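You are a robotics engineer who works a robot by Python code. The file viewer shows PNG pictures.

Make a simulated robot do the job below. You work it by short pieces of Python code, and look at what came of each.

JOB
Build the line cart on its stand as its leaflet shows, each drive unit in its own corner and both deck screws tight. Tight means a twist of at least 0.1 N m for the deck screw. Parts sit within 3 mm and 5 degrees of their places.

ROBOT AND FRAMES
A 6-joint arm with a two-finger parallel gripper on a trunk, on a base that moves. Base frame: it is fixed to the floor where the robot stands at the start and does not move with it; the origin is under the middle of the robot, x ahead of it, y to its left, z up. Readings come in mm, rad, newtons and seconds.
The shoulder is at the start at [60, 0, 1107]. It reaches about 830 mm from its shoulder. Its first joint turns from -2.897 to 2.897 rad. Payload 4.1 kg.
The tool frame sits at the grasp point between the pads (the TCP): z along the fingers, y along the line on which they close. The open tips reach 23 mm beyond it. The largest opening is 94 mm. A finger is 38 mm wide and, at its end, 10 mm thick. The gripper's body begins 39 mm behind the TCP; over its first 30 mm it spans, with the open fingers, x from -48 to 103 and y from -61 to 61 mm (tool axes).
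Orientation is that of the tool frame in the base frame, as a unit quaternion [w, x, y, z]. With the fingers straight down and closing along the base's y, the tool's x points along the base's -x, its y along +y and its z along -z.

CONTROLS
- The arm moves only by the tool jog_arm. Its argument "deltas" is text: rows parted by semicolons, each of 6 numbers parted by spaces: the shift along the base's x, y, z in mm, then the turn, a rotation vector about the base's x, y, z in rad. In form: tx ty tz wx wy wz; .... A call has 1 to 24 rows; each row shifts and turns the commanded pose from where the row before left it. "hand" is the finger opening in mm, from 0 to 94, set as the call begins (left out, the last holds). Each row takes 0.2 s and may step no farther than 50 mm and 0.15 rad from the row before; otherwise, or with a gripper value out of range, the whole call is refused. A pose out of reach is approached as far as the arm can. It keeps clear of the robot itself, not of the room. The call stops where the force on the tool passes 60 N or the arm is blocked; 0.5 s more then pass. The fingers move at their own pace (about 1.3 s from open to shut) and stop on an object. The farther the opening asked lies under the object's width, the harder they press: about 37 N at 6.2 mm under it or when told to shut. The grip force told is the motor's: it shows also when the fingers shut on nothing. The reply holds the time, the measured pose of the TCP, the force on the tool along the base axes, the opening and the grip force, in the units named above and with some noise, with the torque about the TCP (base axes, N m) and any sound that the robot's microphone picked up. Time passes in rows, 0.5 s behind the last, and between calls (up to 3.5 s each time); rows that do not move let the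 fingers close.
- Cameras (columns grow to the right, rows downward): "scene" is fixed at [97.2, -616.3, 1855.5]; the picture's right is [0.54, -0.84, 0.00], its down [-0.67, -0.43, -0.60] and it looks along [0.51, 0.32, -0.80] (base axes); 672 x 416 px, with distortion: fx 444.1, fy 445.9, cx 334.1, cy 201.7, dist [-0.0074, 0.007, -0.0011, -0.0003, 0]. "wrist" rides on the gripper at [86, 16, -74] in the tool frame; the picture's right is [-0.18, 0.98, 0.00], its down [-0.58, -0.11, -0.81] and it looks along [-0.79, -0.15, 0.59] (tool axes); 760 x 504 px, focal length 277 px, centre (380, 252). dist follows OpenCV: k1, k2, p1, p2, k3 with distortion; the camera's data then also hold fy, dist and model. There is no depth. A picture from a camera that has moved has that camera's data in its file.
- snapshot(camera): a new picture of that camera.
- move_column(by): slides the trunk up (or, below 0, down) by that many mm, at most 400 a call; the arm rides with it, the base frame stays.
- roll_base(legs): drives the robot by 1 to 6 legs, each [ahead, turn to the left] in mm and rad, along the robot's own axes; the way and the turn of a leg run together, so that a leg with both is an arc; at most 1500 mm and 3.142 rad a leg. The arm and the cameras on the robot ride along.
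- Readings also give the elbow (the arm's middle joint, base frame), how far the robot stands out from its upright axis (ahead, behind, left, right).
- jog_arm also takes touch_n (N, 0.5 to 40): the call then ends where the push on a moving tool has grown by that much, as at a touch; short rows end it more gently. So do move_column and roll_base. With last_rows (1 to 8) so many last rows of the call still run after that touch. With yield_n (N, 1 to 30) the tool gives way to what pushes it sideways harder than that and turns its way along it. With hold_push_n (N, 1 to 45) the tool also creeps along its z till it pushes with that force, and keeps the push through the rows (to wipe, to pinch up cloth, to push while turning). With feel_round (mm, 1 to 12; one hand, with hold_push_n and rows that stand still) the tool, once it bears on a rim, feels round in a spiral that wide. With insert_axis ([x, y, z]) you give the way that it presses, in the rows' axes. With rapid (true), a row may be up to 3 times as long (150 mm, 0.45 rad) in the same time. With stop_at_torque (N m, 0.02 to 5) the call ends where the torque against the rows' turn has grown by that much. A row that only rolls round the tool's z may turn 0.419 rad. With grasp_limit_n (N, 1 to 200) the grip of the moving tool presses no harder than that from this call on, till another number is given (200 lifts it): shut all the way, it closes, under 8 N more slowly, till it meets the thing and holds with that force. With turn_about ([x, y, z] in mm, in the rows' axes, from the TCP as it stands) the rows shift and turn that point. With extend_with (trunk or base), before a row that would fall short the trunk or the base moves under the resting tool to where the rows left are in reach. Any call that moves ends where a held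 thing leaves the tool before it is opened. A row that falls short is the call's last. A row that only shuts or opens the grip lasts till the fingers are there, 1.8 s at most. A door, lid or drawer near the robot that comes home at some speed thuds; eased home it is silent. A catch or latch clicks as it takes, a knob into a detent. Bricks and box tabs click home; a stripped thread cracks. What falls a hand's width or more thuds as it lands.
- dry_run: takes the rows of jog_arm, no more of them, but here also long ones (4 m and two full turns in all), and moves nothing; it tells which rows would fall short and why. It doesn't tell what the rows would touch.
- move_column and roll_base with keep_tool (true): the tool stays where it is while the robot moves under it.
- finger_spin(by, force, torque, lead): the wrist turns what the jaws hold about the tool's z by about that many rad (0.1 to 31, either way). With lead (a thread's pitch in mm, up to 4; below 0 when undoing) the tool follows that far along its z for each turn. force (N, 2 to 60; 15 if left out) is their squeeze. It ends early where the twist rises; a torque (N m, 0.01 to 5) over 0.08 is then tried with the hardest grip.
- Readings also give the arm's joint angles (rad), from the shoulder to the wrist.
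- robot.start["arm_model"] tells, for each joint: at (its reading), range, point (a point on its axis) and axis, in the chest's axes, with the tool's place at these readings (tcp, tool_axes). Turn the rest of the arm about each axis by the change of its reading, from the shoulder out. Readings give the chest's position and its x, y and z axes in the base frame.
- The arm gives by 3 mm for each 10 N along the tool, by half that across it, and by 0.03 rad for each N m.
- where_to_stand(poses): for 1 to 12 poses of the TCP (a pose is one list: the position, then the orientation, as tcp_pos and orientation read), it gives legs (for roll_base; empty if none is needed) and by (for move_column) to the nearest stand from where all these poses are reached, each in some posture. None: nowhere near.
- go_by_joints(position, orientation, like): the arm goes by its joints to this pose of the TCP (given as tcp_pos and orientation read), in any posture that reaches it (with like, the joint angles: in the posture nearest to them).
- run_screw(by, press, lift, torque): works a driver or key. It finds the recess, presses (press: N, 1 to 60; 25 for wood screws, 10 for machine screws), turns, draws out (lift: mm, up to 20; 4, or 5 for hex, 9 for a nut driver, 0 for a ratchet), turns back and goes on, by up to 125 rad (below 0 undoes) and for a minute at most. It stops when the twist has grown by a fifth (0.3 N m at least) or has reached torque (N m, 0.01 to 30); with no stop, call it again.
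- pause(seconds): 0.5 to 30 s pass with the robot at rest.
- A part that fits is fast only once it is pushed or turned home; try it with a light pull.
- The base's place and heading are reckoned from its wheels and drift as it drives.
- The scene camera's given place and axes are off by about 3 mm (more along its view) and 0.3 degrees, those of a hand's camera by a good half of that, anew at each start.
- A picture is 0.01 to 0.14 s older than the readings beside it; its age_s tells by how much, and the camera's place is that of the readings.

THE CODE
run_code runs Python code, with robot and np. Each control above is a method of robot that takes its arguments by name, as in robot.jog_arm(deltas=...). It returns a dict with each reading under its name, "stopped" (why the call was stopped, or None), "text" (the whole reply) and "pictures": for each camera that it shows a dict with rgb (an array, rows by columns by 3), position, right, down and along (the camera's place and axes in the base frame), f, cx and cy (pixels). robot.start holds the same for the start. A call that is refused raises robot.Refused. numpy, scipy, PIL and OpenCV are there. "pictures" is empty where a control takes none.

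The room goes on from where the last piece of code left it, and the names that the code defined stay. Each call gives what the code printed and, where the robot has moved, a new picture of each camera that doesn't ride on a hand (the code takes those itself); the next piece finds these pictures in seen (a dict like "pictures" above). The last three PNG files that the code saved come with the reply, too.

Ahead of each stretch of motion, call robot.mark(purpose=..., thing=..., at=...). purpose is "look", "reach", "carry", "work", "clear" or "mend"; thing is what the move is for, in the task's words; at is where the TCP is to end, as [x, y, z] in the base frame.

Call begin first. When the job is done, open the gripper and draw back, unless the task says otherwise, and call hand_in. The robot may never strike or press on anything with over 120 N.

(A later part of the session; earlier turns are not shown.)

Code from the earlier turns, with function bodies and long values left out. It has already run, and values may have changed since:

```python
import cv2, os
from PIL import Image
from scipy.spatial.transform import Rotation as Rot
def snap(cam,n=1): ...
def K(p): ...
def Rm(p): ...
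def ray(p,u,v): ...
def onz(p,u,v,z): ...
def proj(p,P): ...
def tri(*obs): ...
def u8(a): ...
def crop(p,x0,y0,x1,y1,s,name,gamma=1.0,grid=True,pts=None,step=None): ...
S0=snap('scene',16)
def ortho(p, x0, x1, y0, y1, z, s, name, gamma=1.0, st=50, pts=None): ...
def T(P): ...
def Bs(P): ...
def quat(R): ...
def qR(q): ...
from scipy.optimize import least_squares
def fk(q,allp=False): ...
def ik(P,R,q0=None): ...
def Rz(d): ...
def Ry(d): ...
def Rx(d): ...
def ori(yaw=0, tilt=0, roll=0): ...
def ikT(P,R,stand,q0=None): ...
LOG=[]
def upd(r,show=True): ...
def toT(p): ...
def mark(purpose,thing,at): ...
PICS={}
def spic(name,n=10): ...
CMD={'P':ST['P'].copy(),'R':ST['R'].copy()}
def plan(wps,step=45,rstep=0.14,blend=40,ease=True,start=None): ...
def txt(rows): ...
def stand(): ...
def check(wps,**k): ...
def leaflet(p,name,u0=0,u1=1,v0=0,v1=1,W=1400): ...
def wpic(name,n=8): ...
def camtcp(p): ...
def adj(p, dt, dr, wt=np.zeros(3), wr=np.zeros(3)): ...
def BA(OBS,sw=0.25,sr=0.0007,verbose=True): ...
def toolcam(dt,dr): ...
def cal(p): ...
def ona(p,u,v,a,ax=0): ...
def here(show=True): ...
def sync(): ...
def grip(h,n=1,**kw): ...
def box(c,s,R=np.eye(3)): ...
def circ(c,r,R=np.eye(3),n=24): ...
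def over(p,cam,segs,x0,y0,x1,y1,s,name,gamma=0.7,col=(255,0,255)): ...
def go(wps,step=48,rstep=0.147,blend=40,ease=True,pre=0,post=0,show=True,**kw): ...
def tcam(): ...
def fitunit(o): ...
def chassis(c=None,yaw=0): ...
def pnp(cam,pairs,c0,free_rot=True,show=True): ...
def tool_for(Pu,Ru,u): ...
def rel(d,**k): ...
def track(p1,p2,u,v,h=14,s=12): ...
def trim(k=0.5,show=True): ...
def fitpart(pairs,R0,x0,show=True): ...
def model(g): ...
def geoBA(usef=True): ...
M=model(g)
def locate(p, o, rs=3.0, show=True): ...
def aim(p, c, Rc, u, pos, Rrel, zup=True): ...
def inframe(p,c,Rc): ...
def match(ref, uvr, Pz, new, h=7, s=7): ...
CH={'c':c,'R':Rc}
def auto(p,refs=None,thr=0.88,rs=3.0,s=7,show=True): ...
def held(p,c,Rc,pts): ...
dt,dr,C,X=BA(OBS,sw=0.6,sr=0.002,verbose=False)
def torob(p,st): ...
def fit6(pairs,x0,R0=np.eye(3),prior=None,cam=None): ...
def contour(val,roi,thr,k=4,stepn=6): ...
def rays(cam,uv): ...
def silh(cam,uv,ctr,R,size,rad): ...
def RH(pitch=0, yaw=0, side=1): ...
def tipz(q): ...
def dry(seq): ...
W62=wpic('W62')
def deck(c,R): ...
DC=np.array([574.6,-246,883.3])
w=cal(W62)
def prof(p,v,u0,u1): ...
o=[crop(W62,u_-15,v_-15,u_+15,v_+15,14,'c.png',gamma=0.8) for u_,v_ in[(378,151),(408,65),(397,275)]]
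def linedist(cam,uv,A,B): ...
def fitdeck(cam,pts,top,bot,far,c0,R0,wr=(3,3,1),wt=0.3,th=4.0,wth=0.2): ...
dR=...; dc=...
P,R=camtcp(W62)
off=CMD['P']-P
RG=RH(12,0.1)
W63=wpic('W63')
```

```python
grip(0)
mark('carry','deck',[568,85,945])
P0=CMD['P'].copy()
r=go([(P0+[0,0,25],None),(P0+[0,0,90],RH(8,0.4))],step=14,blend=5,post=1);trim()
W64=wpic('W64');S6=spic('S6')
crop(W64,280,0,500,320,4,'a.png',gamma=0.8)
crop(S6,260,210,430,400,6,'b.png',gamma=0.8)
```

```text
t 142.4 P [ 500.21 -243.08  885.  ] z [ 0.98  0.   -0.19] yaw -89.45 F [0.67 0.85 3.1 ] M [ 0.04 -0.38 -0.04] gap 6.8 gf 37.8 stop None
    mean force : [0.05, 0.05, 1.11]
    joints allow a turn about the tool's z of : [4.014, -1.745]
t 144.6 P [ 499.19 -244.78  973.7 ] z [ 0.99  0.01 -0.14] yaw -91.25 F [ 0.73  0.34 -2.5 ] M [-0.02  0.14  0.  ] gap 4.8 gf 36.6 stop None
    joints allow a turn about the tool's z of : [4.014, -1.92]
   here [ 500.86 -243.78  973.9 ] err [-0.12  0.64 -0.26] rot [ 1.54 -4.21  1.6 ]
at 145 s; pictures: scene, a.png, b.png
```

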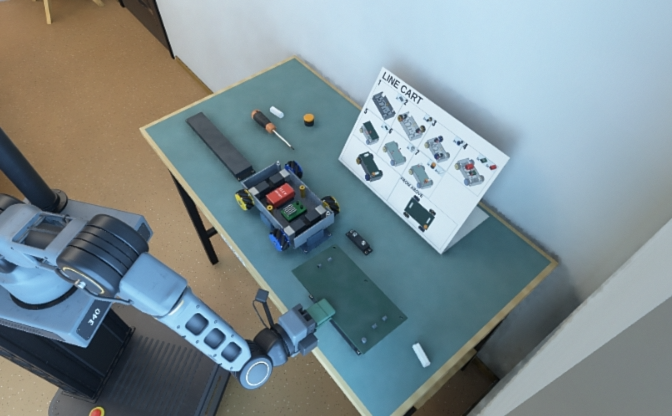

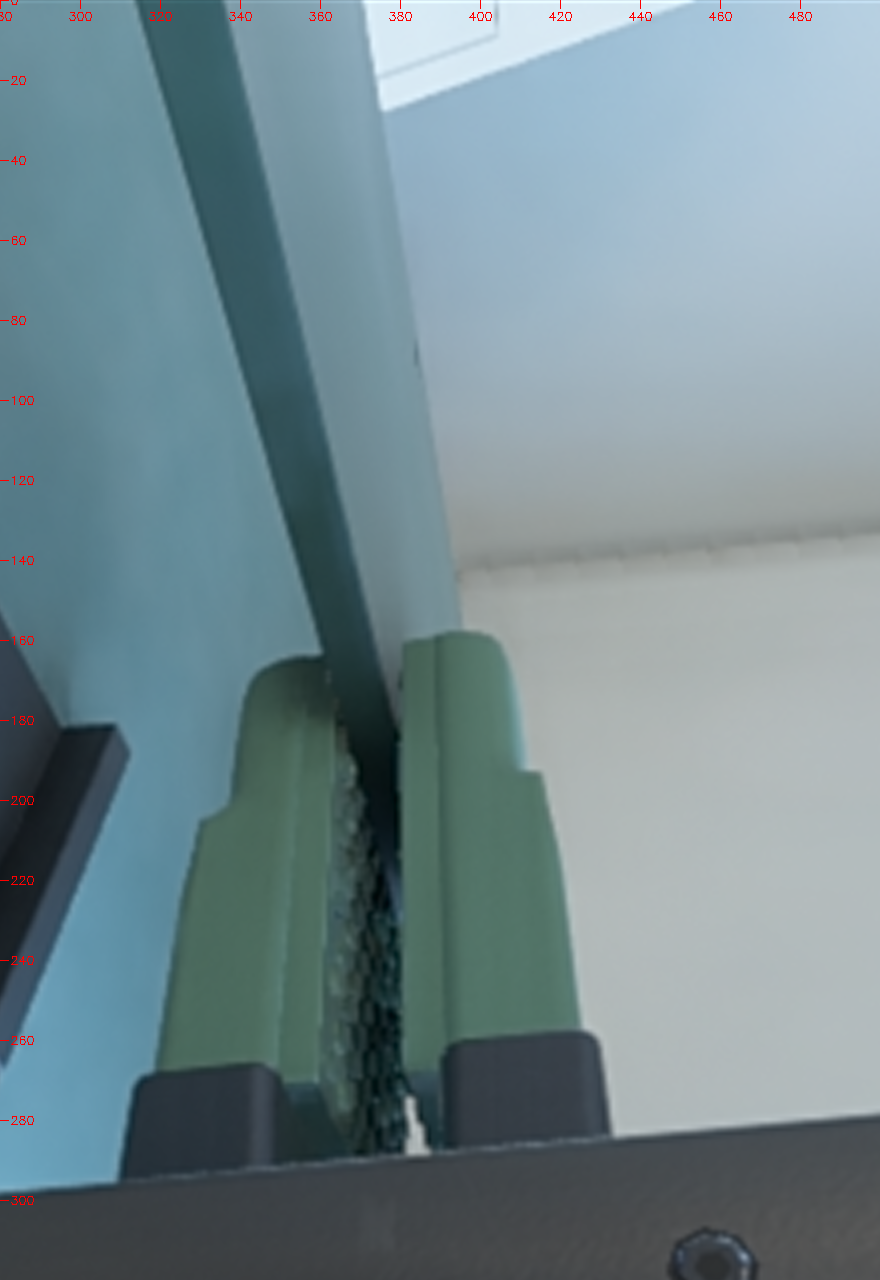

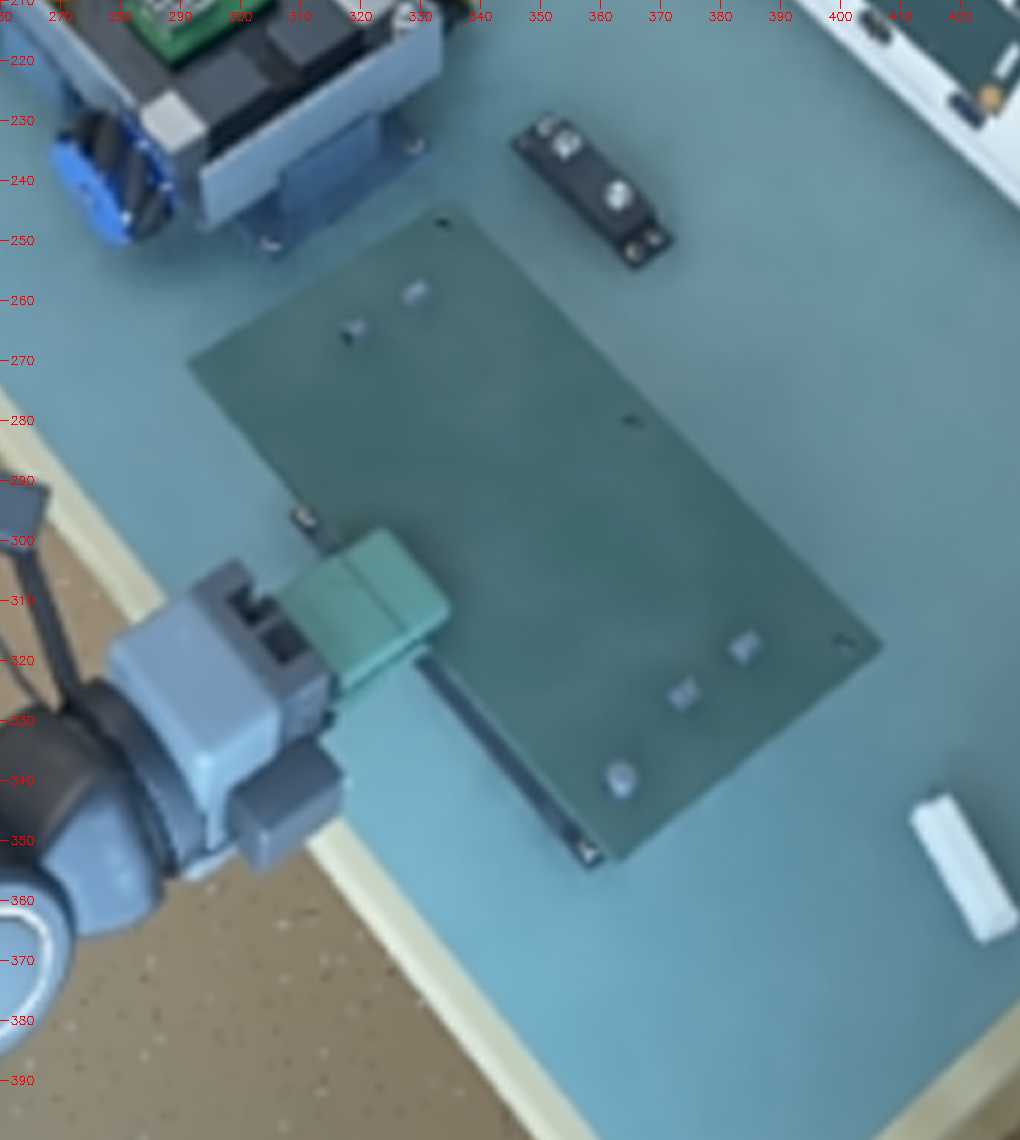

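```python
from scipy.ndimage import map_coordinates, gaussian_filter1d
def edgepts(p,A,B,n=12,hw=3.0,sig=0.5,avg=1.5):
    A=np.array(A,float);B=np.array(B,float);d=(B-A)/np.linalg.norm(B-A);nr=np.array([-d[1],d[0]]);out=[]
    ts=np.arange(-hw-1,hw+1.01,0.1)
    for f in np.linspace(0,1,n):
        c=A+f*(B-A);pr=0
        for o in np.linspace(-avg,avg,5):
            q=c+o*d+ts[:,None]*nr
            pr=pr+cv2.remap(p['rgb'].astype(np.float32),q[:,0].astype(np.float32)[None],q[:,1].astype(np.float32)[None],cv2.INTER_CUBIC)[0]
        g_=np.linalg.norm(gaussian_filter1d(pr,sig*10,axis=0,order=1),axis=1);k=10+np.argmax(g_[10:-10])
        w_=np.clip(g_[k-10:k+11]-0.5*g_[k],0,None);out.append(c+nr*(ts[k-10:k+11]@w_/w_.sum()))
    return np.array(out)
RDK=np.array([[0,0,1],[1,0,0],[0,1,0]],float).T  # deck axes in the tool frame
tc=tcam()
o=[crop(W63,u_-15,v_-15,u_+15,v_+15,14,'c.png',gamma=0.8) for u_,v_ in[(389,197),(419,84)]]+[crop(W64,369,73,399,103,14,'c.png')]
Image.fromarray(np.hstack(o)).save('c.png')
t63=edgepts(W63,(327,3),(378,200));b63=edgepts(W63,(307.5,3),(360,180));f63=edgepts(W63,(416,5),(425,150))
t64=edgepts(W64,(335.5,3),(373,160));b64=edgepts(W64,(314.5,3),(357,150));f64=edgepts(W64,(371,5),(394.5,150))
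print(t63[[0,-1]],b63[[0,-1]],f63[[0,-1]],t64[[0,-1]],b64[[0,-1]],f64[[0,-1]])
```

```text
[[326.5    3.13]
 [377.11 200.23]] [[307.17   3.1 ]
 [358.71 180.38]] [[416.52   4.97]
 [425.41 149.97]] [[336.53   2.75]
 [373.44 159.9 ]] [[314.51   3.  ]
 [356.8  150.06]] [[371.5    4.92]
 [395.04 149.91]]
at 145 s; pictures: c.png
```

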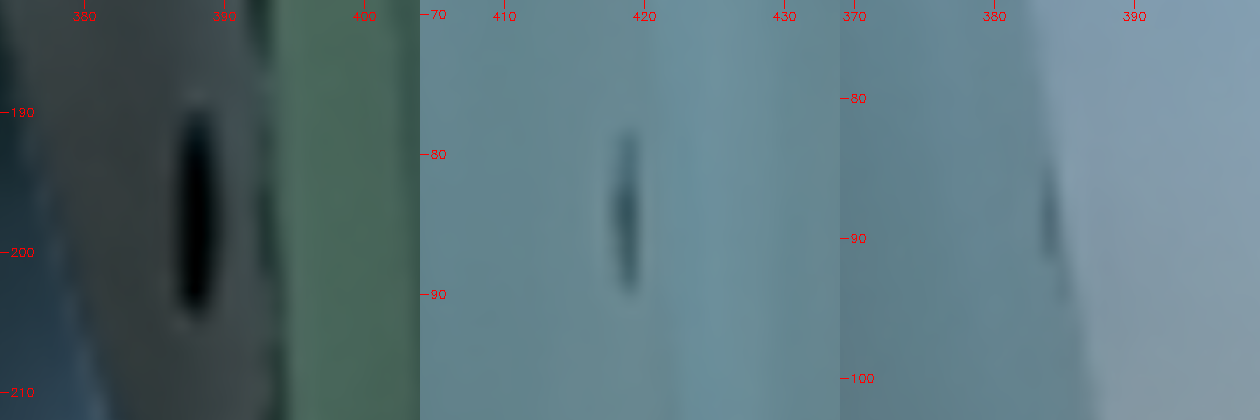

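```python
d63,R63=fitdeck(cal(W63),[([-52.9,0,0],(388.1,196.9)),([52.9,0,0],(418.8,84.1))],t63[::3],b63[::3],f63[::3],dc,Rz(0.3),wr=(3,3,4),th=5,wth=5)
P,R=camtcp(W63);print('near edge in tool',R.T@(d63+R63@[-64.7,0,-2.5]-P),'yaw rel',Rot.from_matrix((R@RDK).T@R63).as_rotvec(degrees=True))
dk,Rk=fitdeck(tc,[([52.9,0,0],(384.0,86.8))],t64[::3],b64[::3],f64[::3],np.array([0.5,1.5,73.7]),RDK,wr=(0.5,0.1,3),wt=1.0,th=5,wth=5)
print(dk,Rot.from_matrix(RDK.T@Rk).as_rotvec(degrees=True))
# scene camera tie
def deck_edges(p,cam,c,R,skip=True,hw=2.0):
    F=lambda P:R@np.array(P,float)+c
    E=[([64.7,-112,0],[64.7,112,0]),([-58,120,0],[58,120,0]),([-58,-120,-5],[58,-120,-5]),([-64.7,-112,-5],[-64.7,-35,-5]),([-64.7,35,-5],[-64.7,112,-5])]
    return [(A,B,edgepts(p,proj(cam,F(A)),proj(cam,F(B)),hw=hw,n=14)) for A,B in E]
SC0=C['S0'];print(CH)
SP=dict(postN=(269,207),postF=(301.7,187.2),cNL=(240.3,181.5),pinR=(327.5,213))
CH['c']=np.array([638.9,85.4,886.4]);CH['R']=Rz(0.68)
E0=deck_edges(S0,SC0,np.array([574,-247.5,883.5]),Rz(0),hw=3)
d0=np.array([574.7,-244.8,883.5])
def f(x):
    cam=adj(SC0,np.zeros(3),np.zeros(3),x[:3],x[3:6]/1000)
    r=[(proj(cam,CH['c']+CH['R']@M[n])-uv)/0.2 for n,uv in SP.items()]
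    Rr=Rz(0.25+x[9]);cc=d0+x[6:9]
    for A,B,q in E0: r.append(np.array([linedist(cam,uv,cc+Rr@A,cc+Rr@B) for uv in q])/0.5)
    return np.concatenate(r+[x[:3]/6,x[3:6]/[3,3,8],x[6:9]/0.8,[x[9]/0.2]])
s=least_squares(f,np.zeros(10),loss='soft_l1');print(s.x,np.round(s.fun[:8]*0.2,1),[np.round(s.fun[8+14*i:22+14*i].mean()*0.5,2) for i in range(5)])
SC=adj(SC0,np.zeros(3),np.zeros(3),s.x[:3],s.x[3:6]/1000);EB=[s.fun[8+14*i:22+14*i].mean()*0.5 for i in range(5)]
def scene_deck(p,c,R,use=range(5)):
    E=deck_edges(p,SC,c,R)
    def f(x):
        Rr=Rz(x[2])@R;cc=c+[x[0],x[1],0]
        return np.concatenate([np.array([linedist(SC,uv,cc+Rr@E[i][0],cc+Rr@E[i][1]) for uv in E[i][2]])-EB[i] for i in use])
    s=least_squares(f,np.zeros(3),loss='cauchy',f_scale=0.3);print('scene: shift,yaw',s.x,[np.round(np.median(s.fun[14*i:14*i+14]),2) for i in range(len(use))]);return s.x
P,R=camtcp(W64);print(P,CMD['P']);scene_deck(S6,P+R@dk,R@Rk)
over(S6,SC,deck(P+R@dk,R@Rk),270,230,420,370,8,'b.png')
```

```text
c [ 575.99 -244.98  882.62] rot [0.   0.01 0.  ] th 4.86 [-0.3 -0.  -0.4  0.1 -0.3 -0.4 -0.5  0.   0.4  0.3  0.2  0.1  0.3  0.4 -1.6  0.3]
near edge in tool [-1.01 -2.04 10.48] yaw rel [ -0.16 -12.22   0.27]
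c [ 1.03  2.28 74.09] rot [0.05 0.09 0.04] th 4.94 [-0.3  0.4 -0.  -0.1 -0.1 -0.1  0.   0.1  0.2  0.2 -0.2 -0.1  0.1  0.1]
[ 1.03  2.28 74.09] [0.05 0.09 0.04]
{'c': array([639.02,  85.57, 886.41]), 'R': array([[ 1.  , -0.01, -0.  ],
       [ 0.01,  1.  , -0.  ],
       [ 0.  ,  0.  ,  1.  ]])}
[ 0.92  2.29 -3.28  0.57 -0.85  4.21  1.11  0.27  0.56  0.05] [ 0.1  0.  -0.1 -0.3  0.   0.3  0.1 -0.2] [np.float64(-0.29), np.float64(0.12), np.float64(0.08), np.float64(-0.05), np.float64(-0.04)]
[ 500.86 -243.78  973.9 ] [ 500.58 -244.3   973.99]
scene: shift,yaw [ 1.35 -0.32  0.12] [np.float64(0.19), np.float64(0.46), np.float64(-0.14), np.float64(-1.33), np.float64(-0.14)]
at 145 s; pictures: b.png
```

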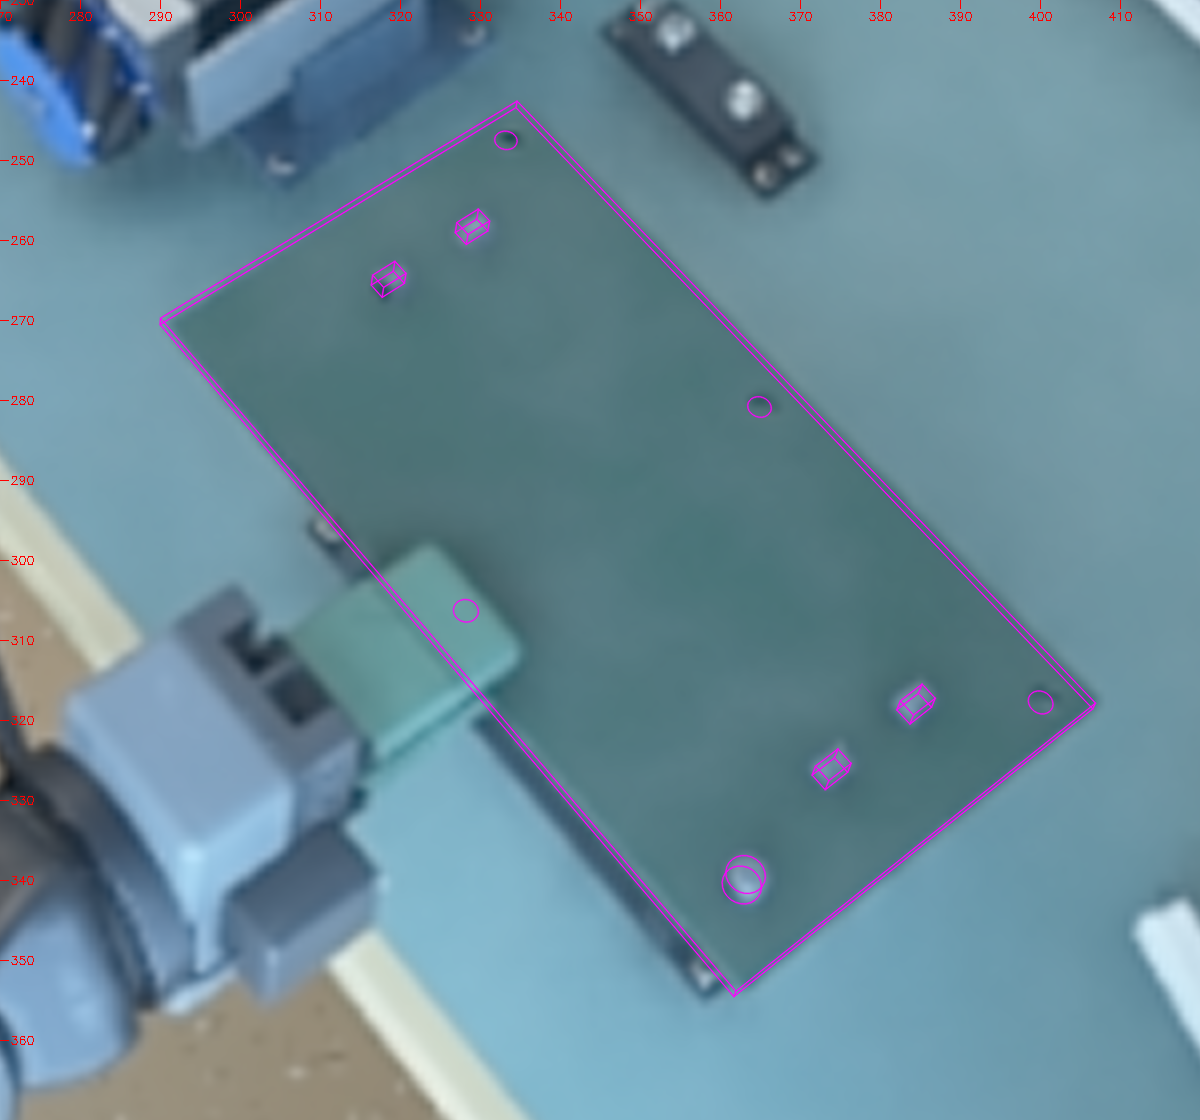

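```python
dk=np.array([0.4,2.3,75.2]);Rk=RDK@Rz(0.15);uh=dk+[0,-5,52.9]
Rt=RH(8,0.68-0.15)
T0=CH['c']+CH['R']@np.array([52.9+1.0,0,38+15])-Rt@uh;print(T0)
wp=[([530,-120,992],Rt),([T0[0],T0[1]-10,988],Rt),(T0,Rt)]
check(wp,step=40);dry(wp)
go(wp,step=40,blend=22,post=2);trim()
W65=wpic('W65');S7=spic('S7',16)
P,R=camtcp(W65);held(W65,CH['c'],CH['R'],dict(hole=uh));scene_deck(S7,P+R@dk,R@Rk)
over(S7,SC,deck(P+R@dk,R@Rk),225,140,350,260,9,'b.png')
def outer(c,R):
    S=[]
    for A,B in[([-64.7,-74.5,38],[-64.7,74.5,38]),([-64.7,-74.5,38],[-64.7,-74.5,5.5]),([-64.7,-119.5,-3],[-64.7,100,-3]),([61.9,-74.5,38],[61.9,74.5,38]),([-61.9,-116.5,38],[61.9,-116.5,38])]: S.append((c+R@A,c+R@B))
    for x in(-52.7,52.7): S+=circ(c+R@np.array([x,0,38]),7)
    for z in(38,45.5): S+=circ(c+R@np.array([52.7,-110.8,z]),3)
    return S
over(W65,cal(W65),outer(CH['c'],CH['R']),120,0,480,330,4,'a.png')
print(track(W64,W65,384,87,h=10),track(W64,W65,330,30,h=14,s=8))
```

```text
[566.33  84.47 959.9 ]
rows 11 maxerr 0.0 qmin [-0.59  0.82  0.    1.6   1.97  1.21 -1.56] qmax [ 0.12  1.05  0.    2.22  2.8   1.4  -1.12] qend [-0.59  0.91  0.    2.19  2.8   1.4  -1.56]
every row is in reach
t 147.3 P [565.46  83.08 959.4 ] z [ 0.99  0.01 -0.14] yaw -89.92 F [ 0.37 -1.14 -2.6 ] M [-0.01  0.15  0.  ] gap 4.8 gf 37.2 stop None
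    mean force : [0.15, 0.05, -2.19]
    joints allow a turn about the tool's z of : [4.538, -1.396]
   here [567.25  82.79 959.55] err [ 0.92 -1.68 -0.35] rot [0.14 2.32 2.16]
   hole [54.75 -1.41 52.35]
scene: shift,yaw [-0.54 -0.3  -0.24] [np.float64(0.21), np.float64(0.01), np.float64(0.04), np.float64(-0.06), np.float64(-0.04)]
(array([-12.  ,  -6.25]), 0.878) (array([-8.,  8.]), 0.661)
at 147 s; pictures: scene, b.png, a.png
```

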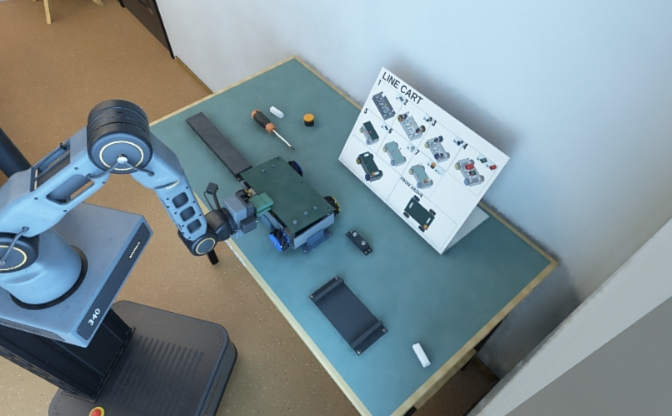

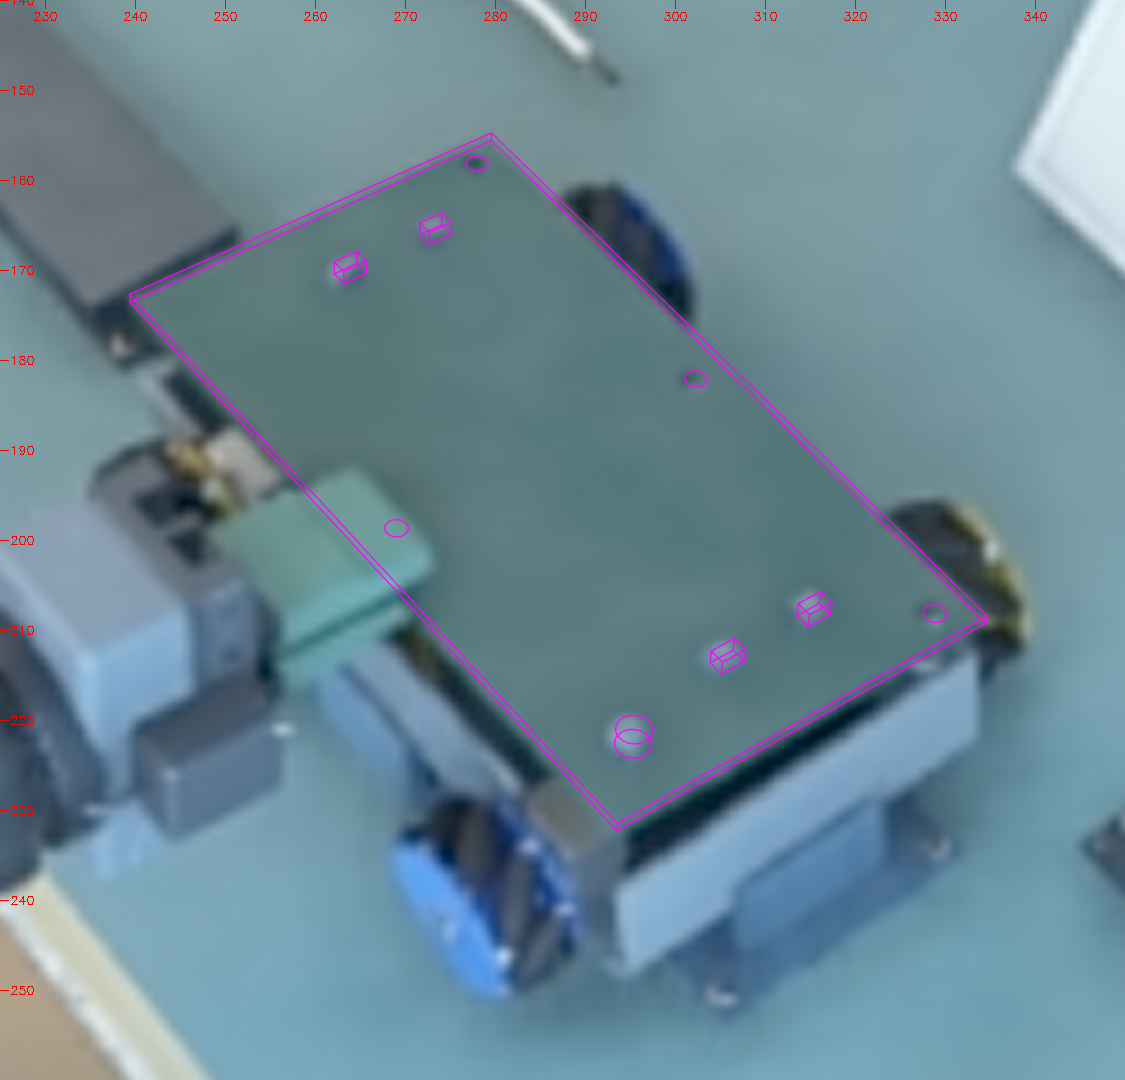

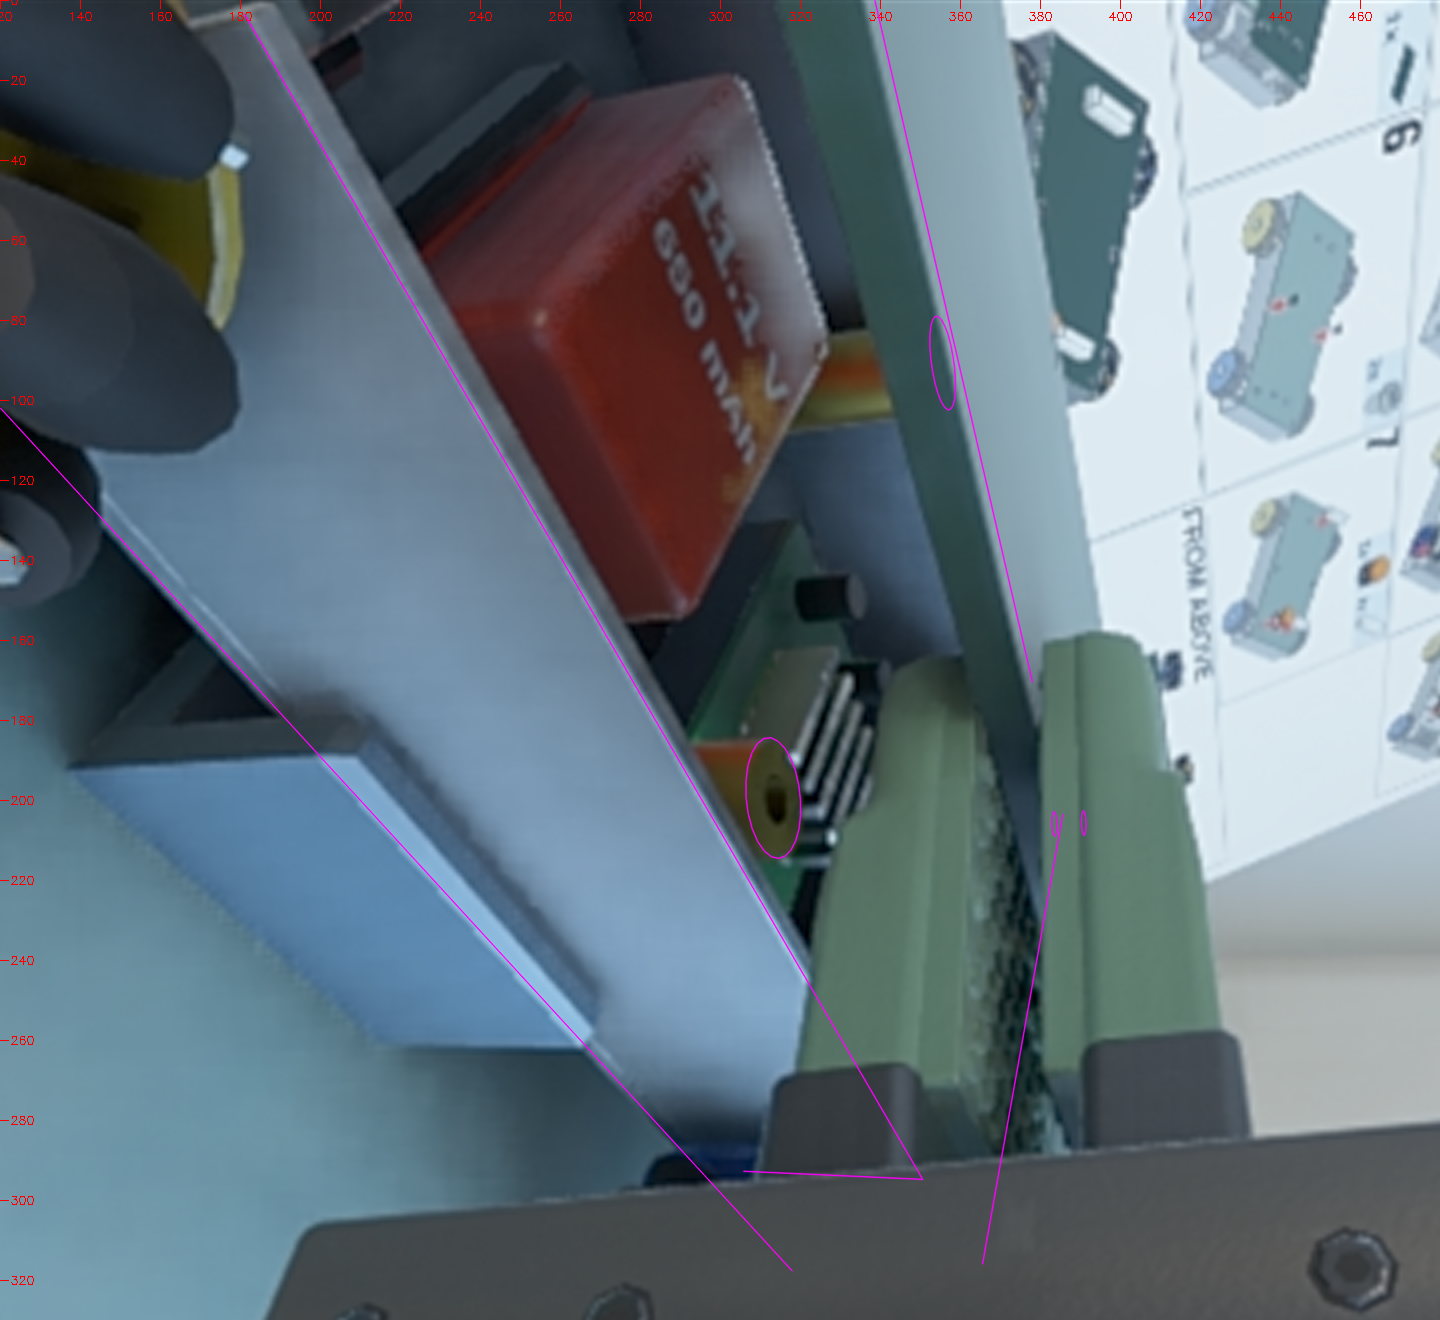

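```python
import inspect
w=wpic('W66');s=spic('S8')
P,R=camtcp(w);print(P,CMD['P'])
cd=P+R@dk;Rd=R@Rk
over(w,cal(w),deck(cd,Rd)+outer(CH['c'],CH['R']),0,0,760,504,1.8,'a.png')
crop(w,0,0,760,504,1.8,'b.png',0.7)
q=proj(SC,CH['c']);print(q)
crop(s,q[0]-70,q[1]-60,q[0]+70,q[1]+50,8,'c.png',0.8)
held(w,CH['c'],CH['R'],{'uh':uh,'dk':dk})
```

```text
[567.25  82.79 959.55] [566.43  83.69 959.7 ]
[286.8  205.43]
   uh [54.75 -1.41 52.35]
   dk [ 3.09 -1.39 64.79]
at 147 s; pictures: a.png, b.png, c.png
```

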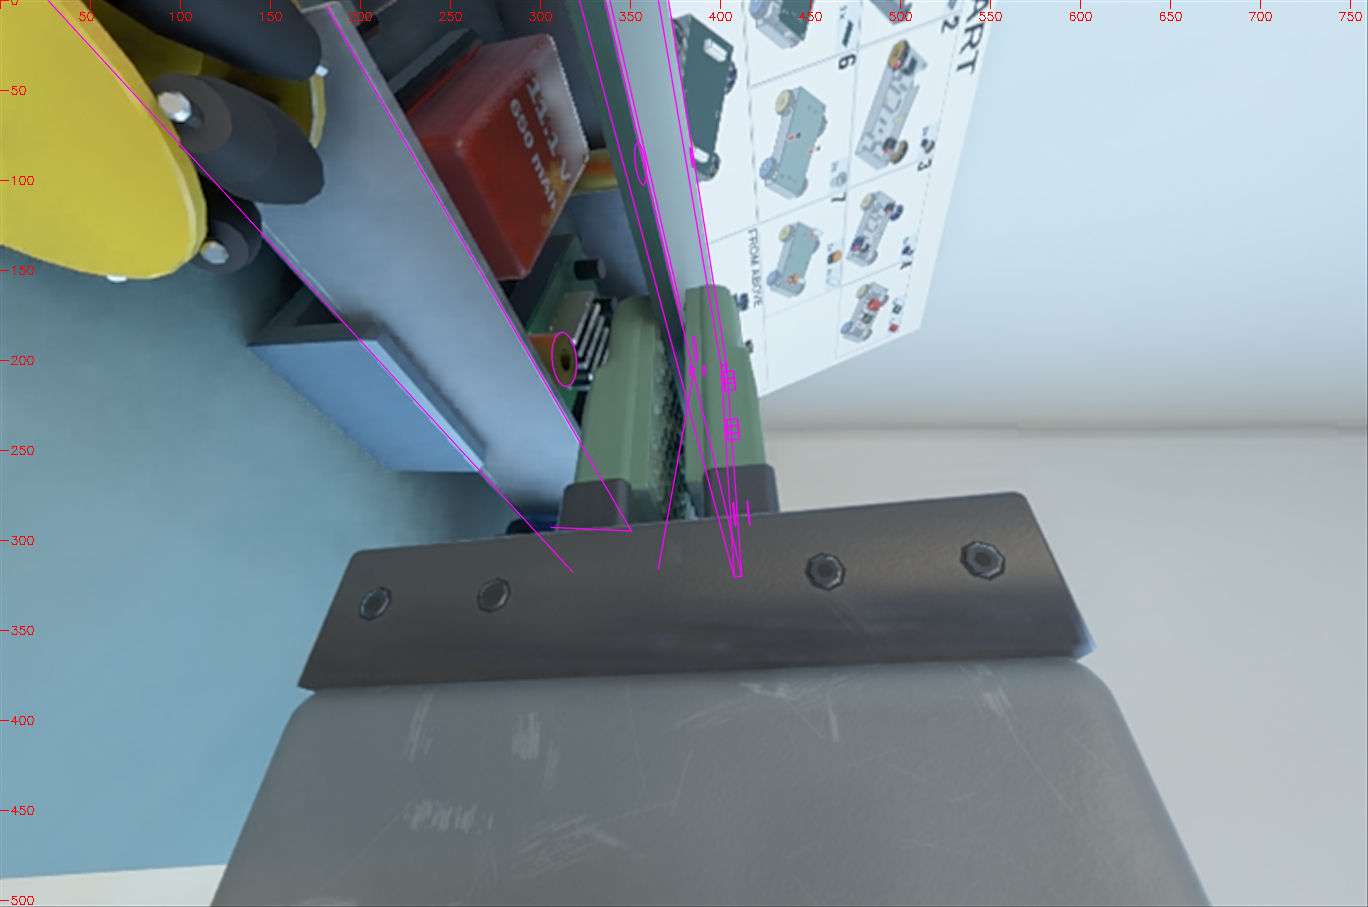

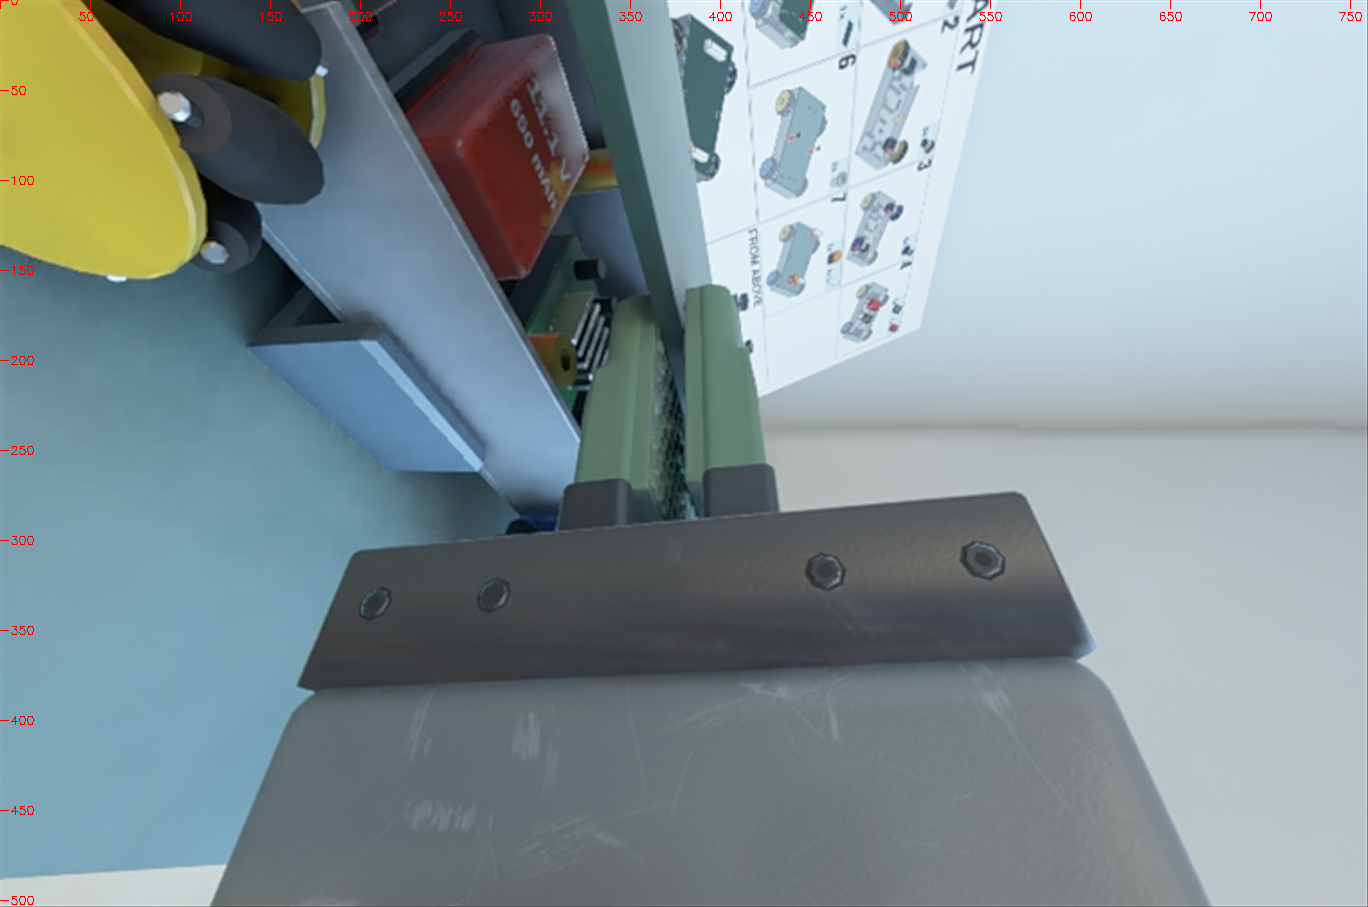

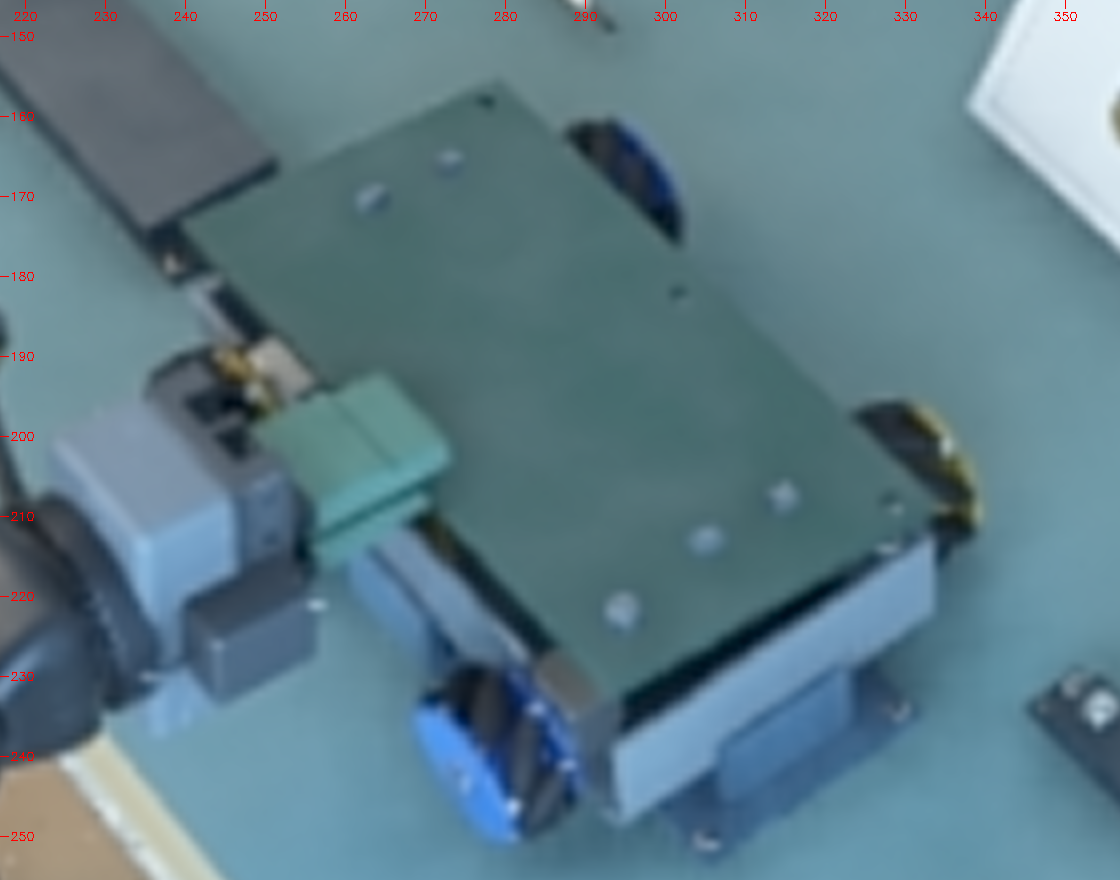

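```python
P0=CMD['P'].copy()
tgt=P0+[-1.0,1.55,-12.2]
mark('carry','deck',tgt)
r=go([(P0+[-1.0,1.55,-4.5],None),(tgt,None)],step=2.2,blend=0,ease=False,touch_n=2.0)
print(r['text'])
w=wpic('W67');s=spic('S9')
P,R=camtcp(w);print(P,CMD['P'])
cd=P+R@dk;Rd=R@Rk
held(w,CH['c'],CH['R'],{'uh':uh,'dk':dk})
scene_deck(s,cd,Rd)
over(w,cal(w),deck(cd,Rd)+outer(CH['c'],CH['R']),150,0,500,330,3,'a.png')
q=proj(SC,CH['c'])
crop(s,q[0]-70,q[1]-60,q[0]+70,q[1]+50,8,'c.png',0.8)
```

```text
t 149.2 P [565.31  85.77 949.  ] z [ 0.99  0.01 -0.14] yaw -89.97 F [-0.29 -0.41 -1.1 ] M [-0.02  0.14 -0.01] gap 4.8 gf 36.8 stop stopped in row 6: the force on the tool changed by as much as was asked; the commanded pose now lies on the row's line, as far along as the tool got
    joints allow a turn about the tool's z of : [4.538, -1.396]
    stopped in row 6 : the force on the tool changed by as much as was asked; the commanded pose now lies on the row's line, as far along as the tool got
t: 149.2
tcp_pos: [563.9, -94.6, 949.0]
orientation: [0.531, 0.61, 0.444, 0.387]
contact_force: [-0.4, -0.3, -1.1]
moment: [0.03, 0.14, -0.01]
finger_gap: 4.8
gripper_force: 36.8
joint angles: [-0.593, 0.948, 0.0, 2.175, 2.8, 1.415, -1.564]
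elbow: [362.1, -17.6, 1309.2]
joints allow a turn about the tool's z of: [4.538, -1.396]
trunk travel left (down, up): [-588.0, 2.0]
robot x, y, heading: [125.1, 208.3, -1.245]
stands out: [456.0, 255.0, 349.0, 268.0]
chest position: [125.3, 206.6, 1157.5]
chest axes: [[0.3195, -0.9476, -0.0001], [0.9476, 0.3195, -0.0002], [0.0002, -0.0001, 1.0]]
stopped in row 6: the force on the tool changed by as much as was asked; the commanded pose now lies on the row's line, as far along as the tool got
[565.94  85.55 950.02] [565.94  85.55 950.02]
   uh [53.57  0.73 43.43]
   dk [ 1.85  1.02 55.62]
scene: shift,yaw [ 0.3  -1.08 -0.11] [np.float64(0.17), np.float64(-0.07), np.float64(1.04), np.float64(-2.03), np.float64(-1.99)]
at 149 s; pictures: scene, a.png, c.png
```

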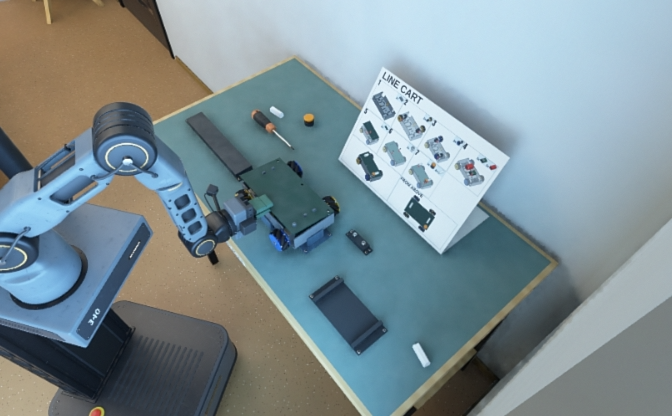

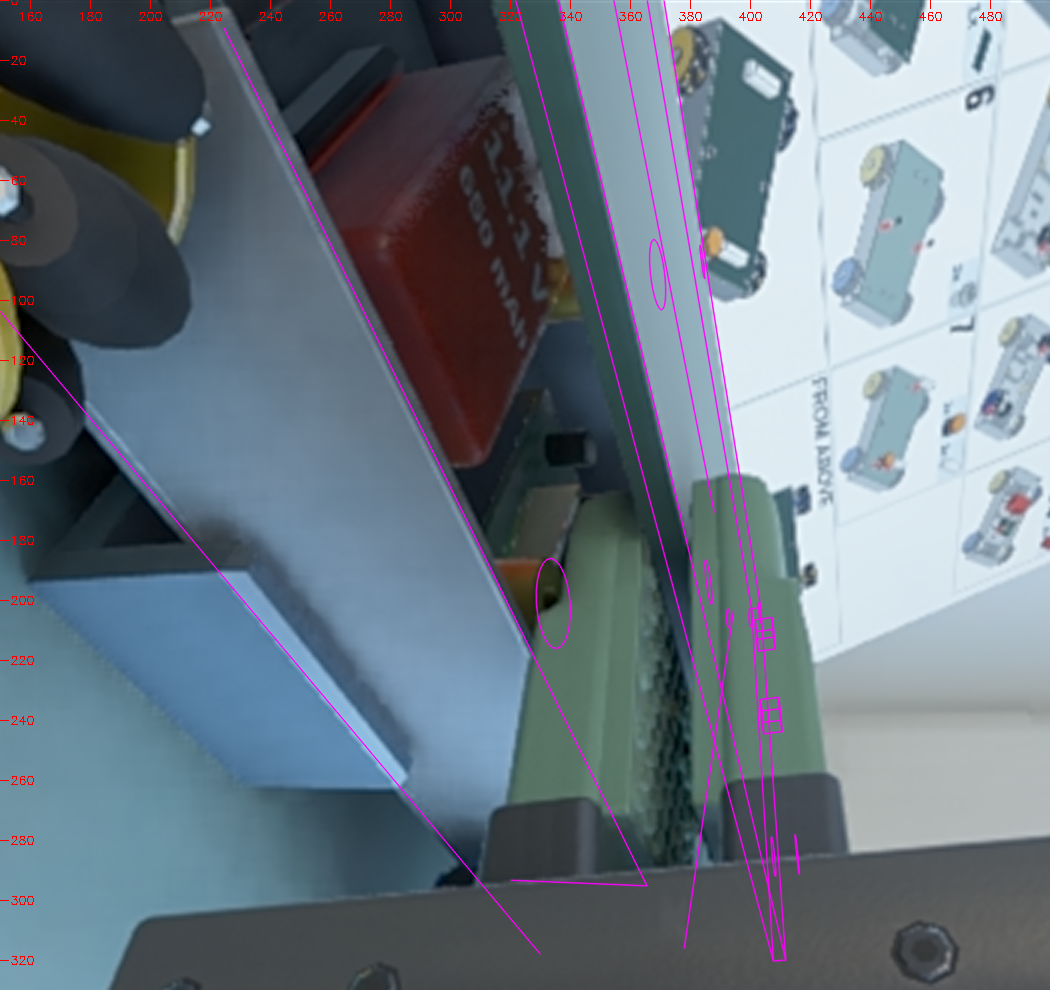

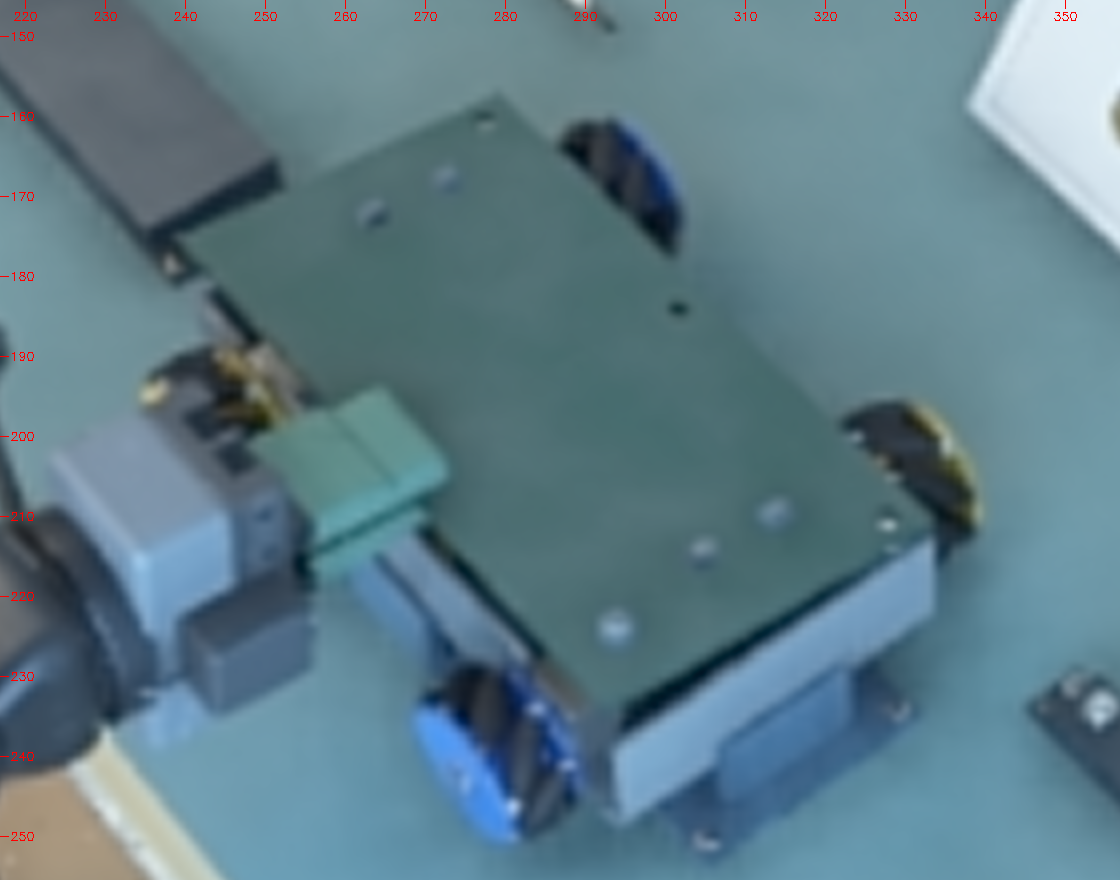

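```python
s=spic('S10',40)
from PIL import Image
ims=[]
for y in (110.8,-110.8):
    pin=CH['c']+CH['R']@np.array([52.7,y,45.5]);q=proj(SC,pin);print(q,proj(SC,cd+Rd@np.array([52.9,y,0])))
    for nm in ['S8','S10']:
        o=crop(PICS[nm],round(q[0])-10,round(q[1])-10,round(q[0])+10,round(q[1])+10,20,'t.png',0.8,pts=[q],step=5);ims.append(o)
print([k for k in PICS if k.startswith('S')])
Image.fromarray(np.vstack([np.hstack(ims[:2]),np.hstack(ims[2:])])).save('a.png')
for l in LOG[-6:]: print(l['t'],T(l['contact_force']),T(l['moment']),T(l['tcp_pos']))
rr=robot.snapshot(camera='wrist');print(rr['text'])
```

```text
[277.4  161.24] [277.66 160.07]
[327.58 211.11] [327.73 209.95]
['S1', 'S0', 'S2', 'S3', 'S4', 'S5', 'S6', 'S7', 'S8', 'S9', 'S10']
139.6 [ 0.22 -0.03 -0.4 ] [ 0.05 -0.02  0.04] [ 464.72 -243.98  898.1 ]
141.6 [ 0.41  0.03 -0.1 ] [ 0.    0.02 -0.02] [ 501.15 -244.66  883.3 ]
142.4 [0.67 0.85 3.1 ] [ 0.04 -0.38 -0.04] [ 500.21 -243.08  885.  ]
144.6 [ 0.73  0.34 -2.5 ] [-0.02  0.14  0.  ] [ 499.19 -244.78  973.7 ]
147.3 [ 0.37 -1.14 -2.6 ] [-0.01  0.15  0.  ] [565.46  83.08 959.4 ]
149.2 [-0.29 -0.41 -1.1 ] [-0.02  0.14 -0.01] [565.31  85.77 949.  ]
taken
at 149 s; pictures: t.png, a.png
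```

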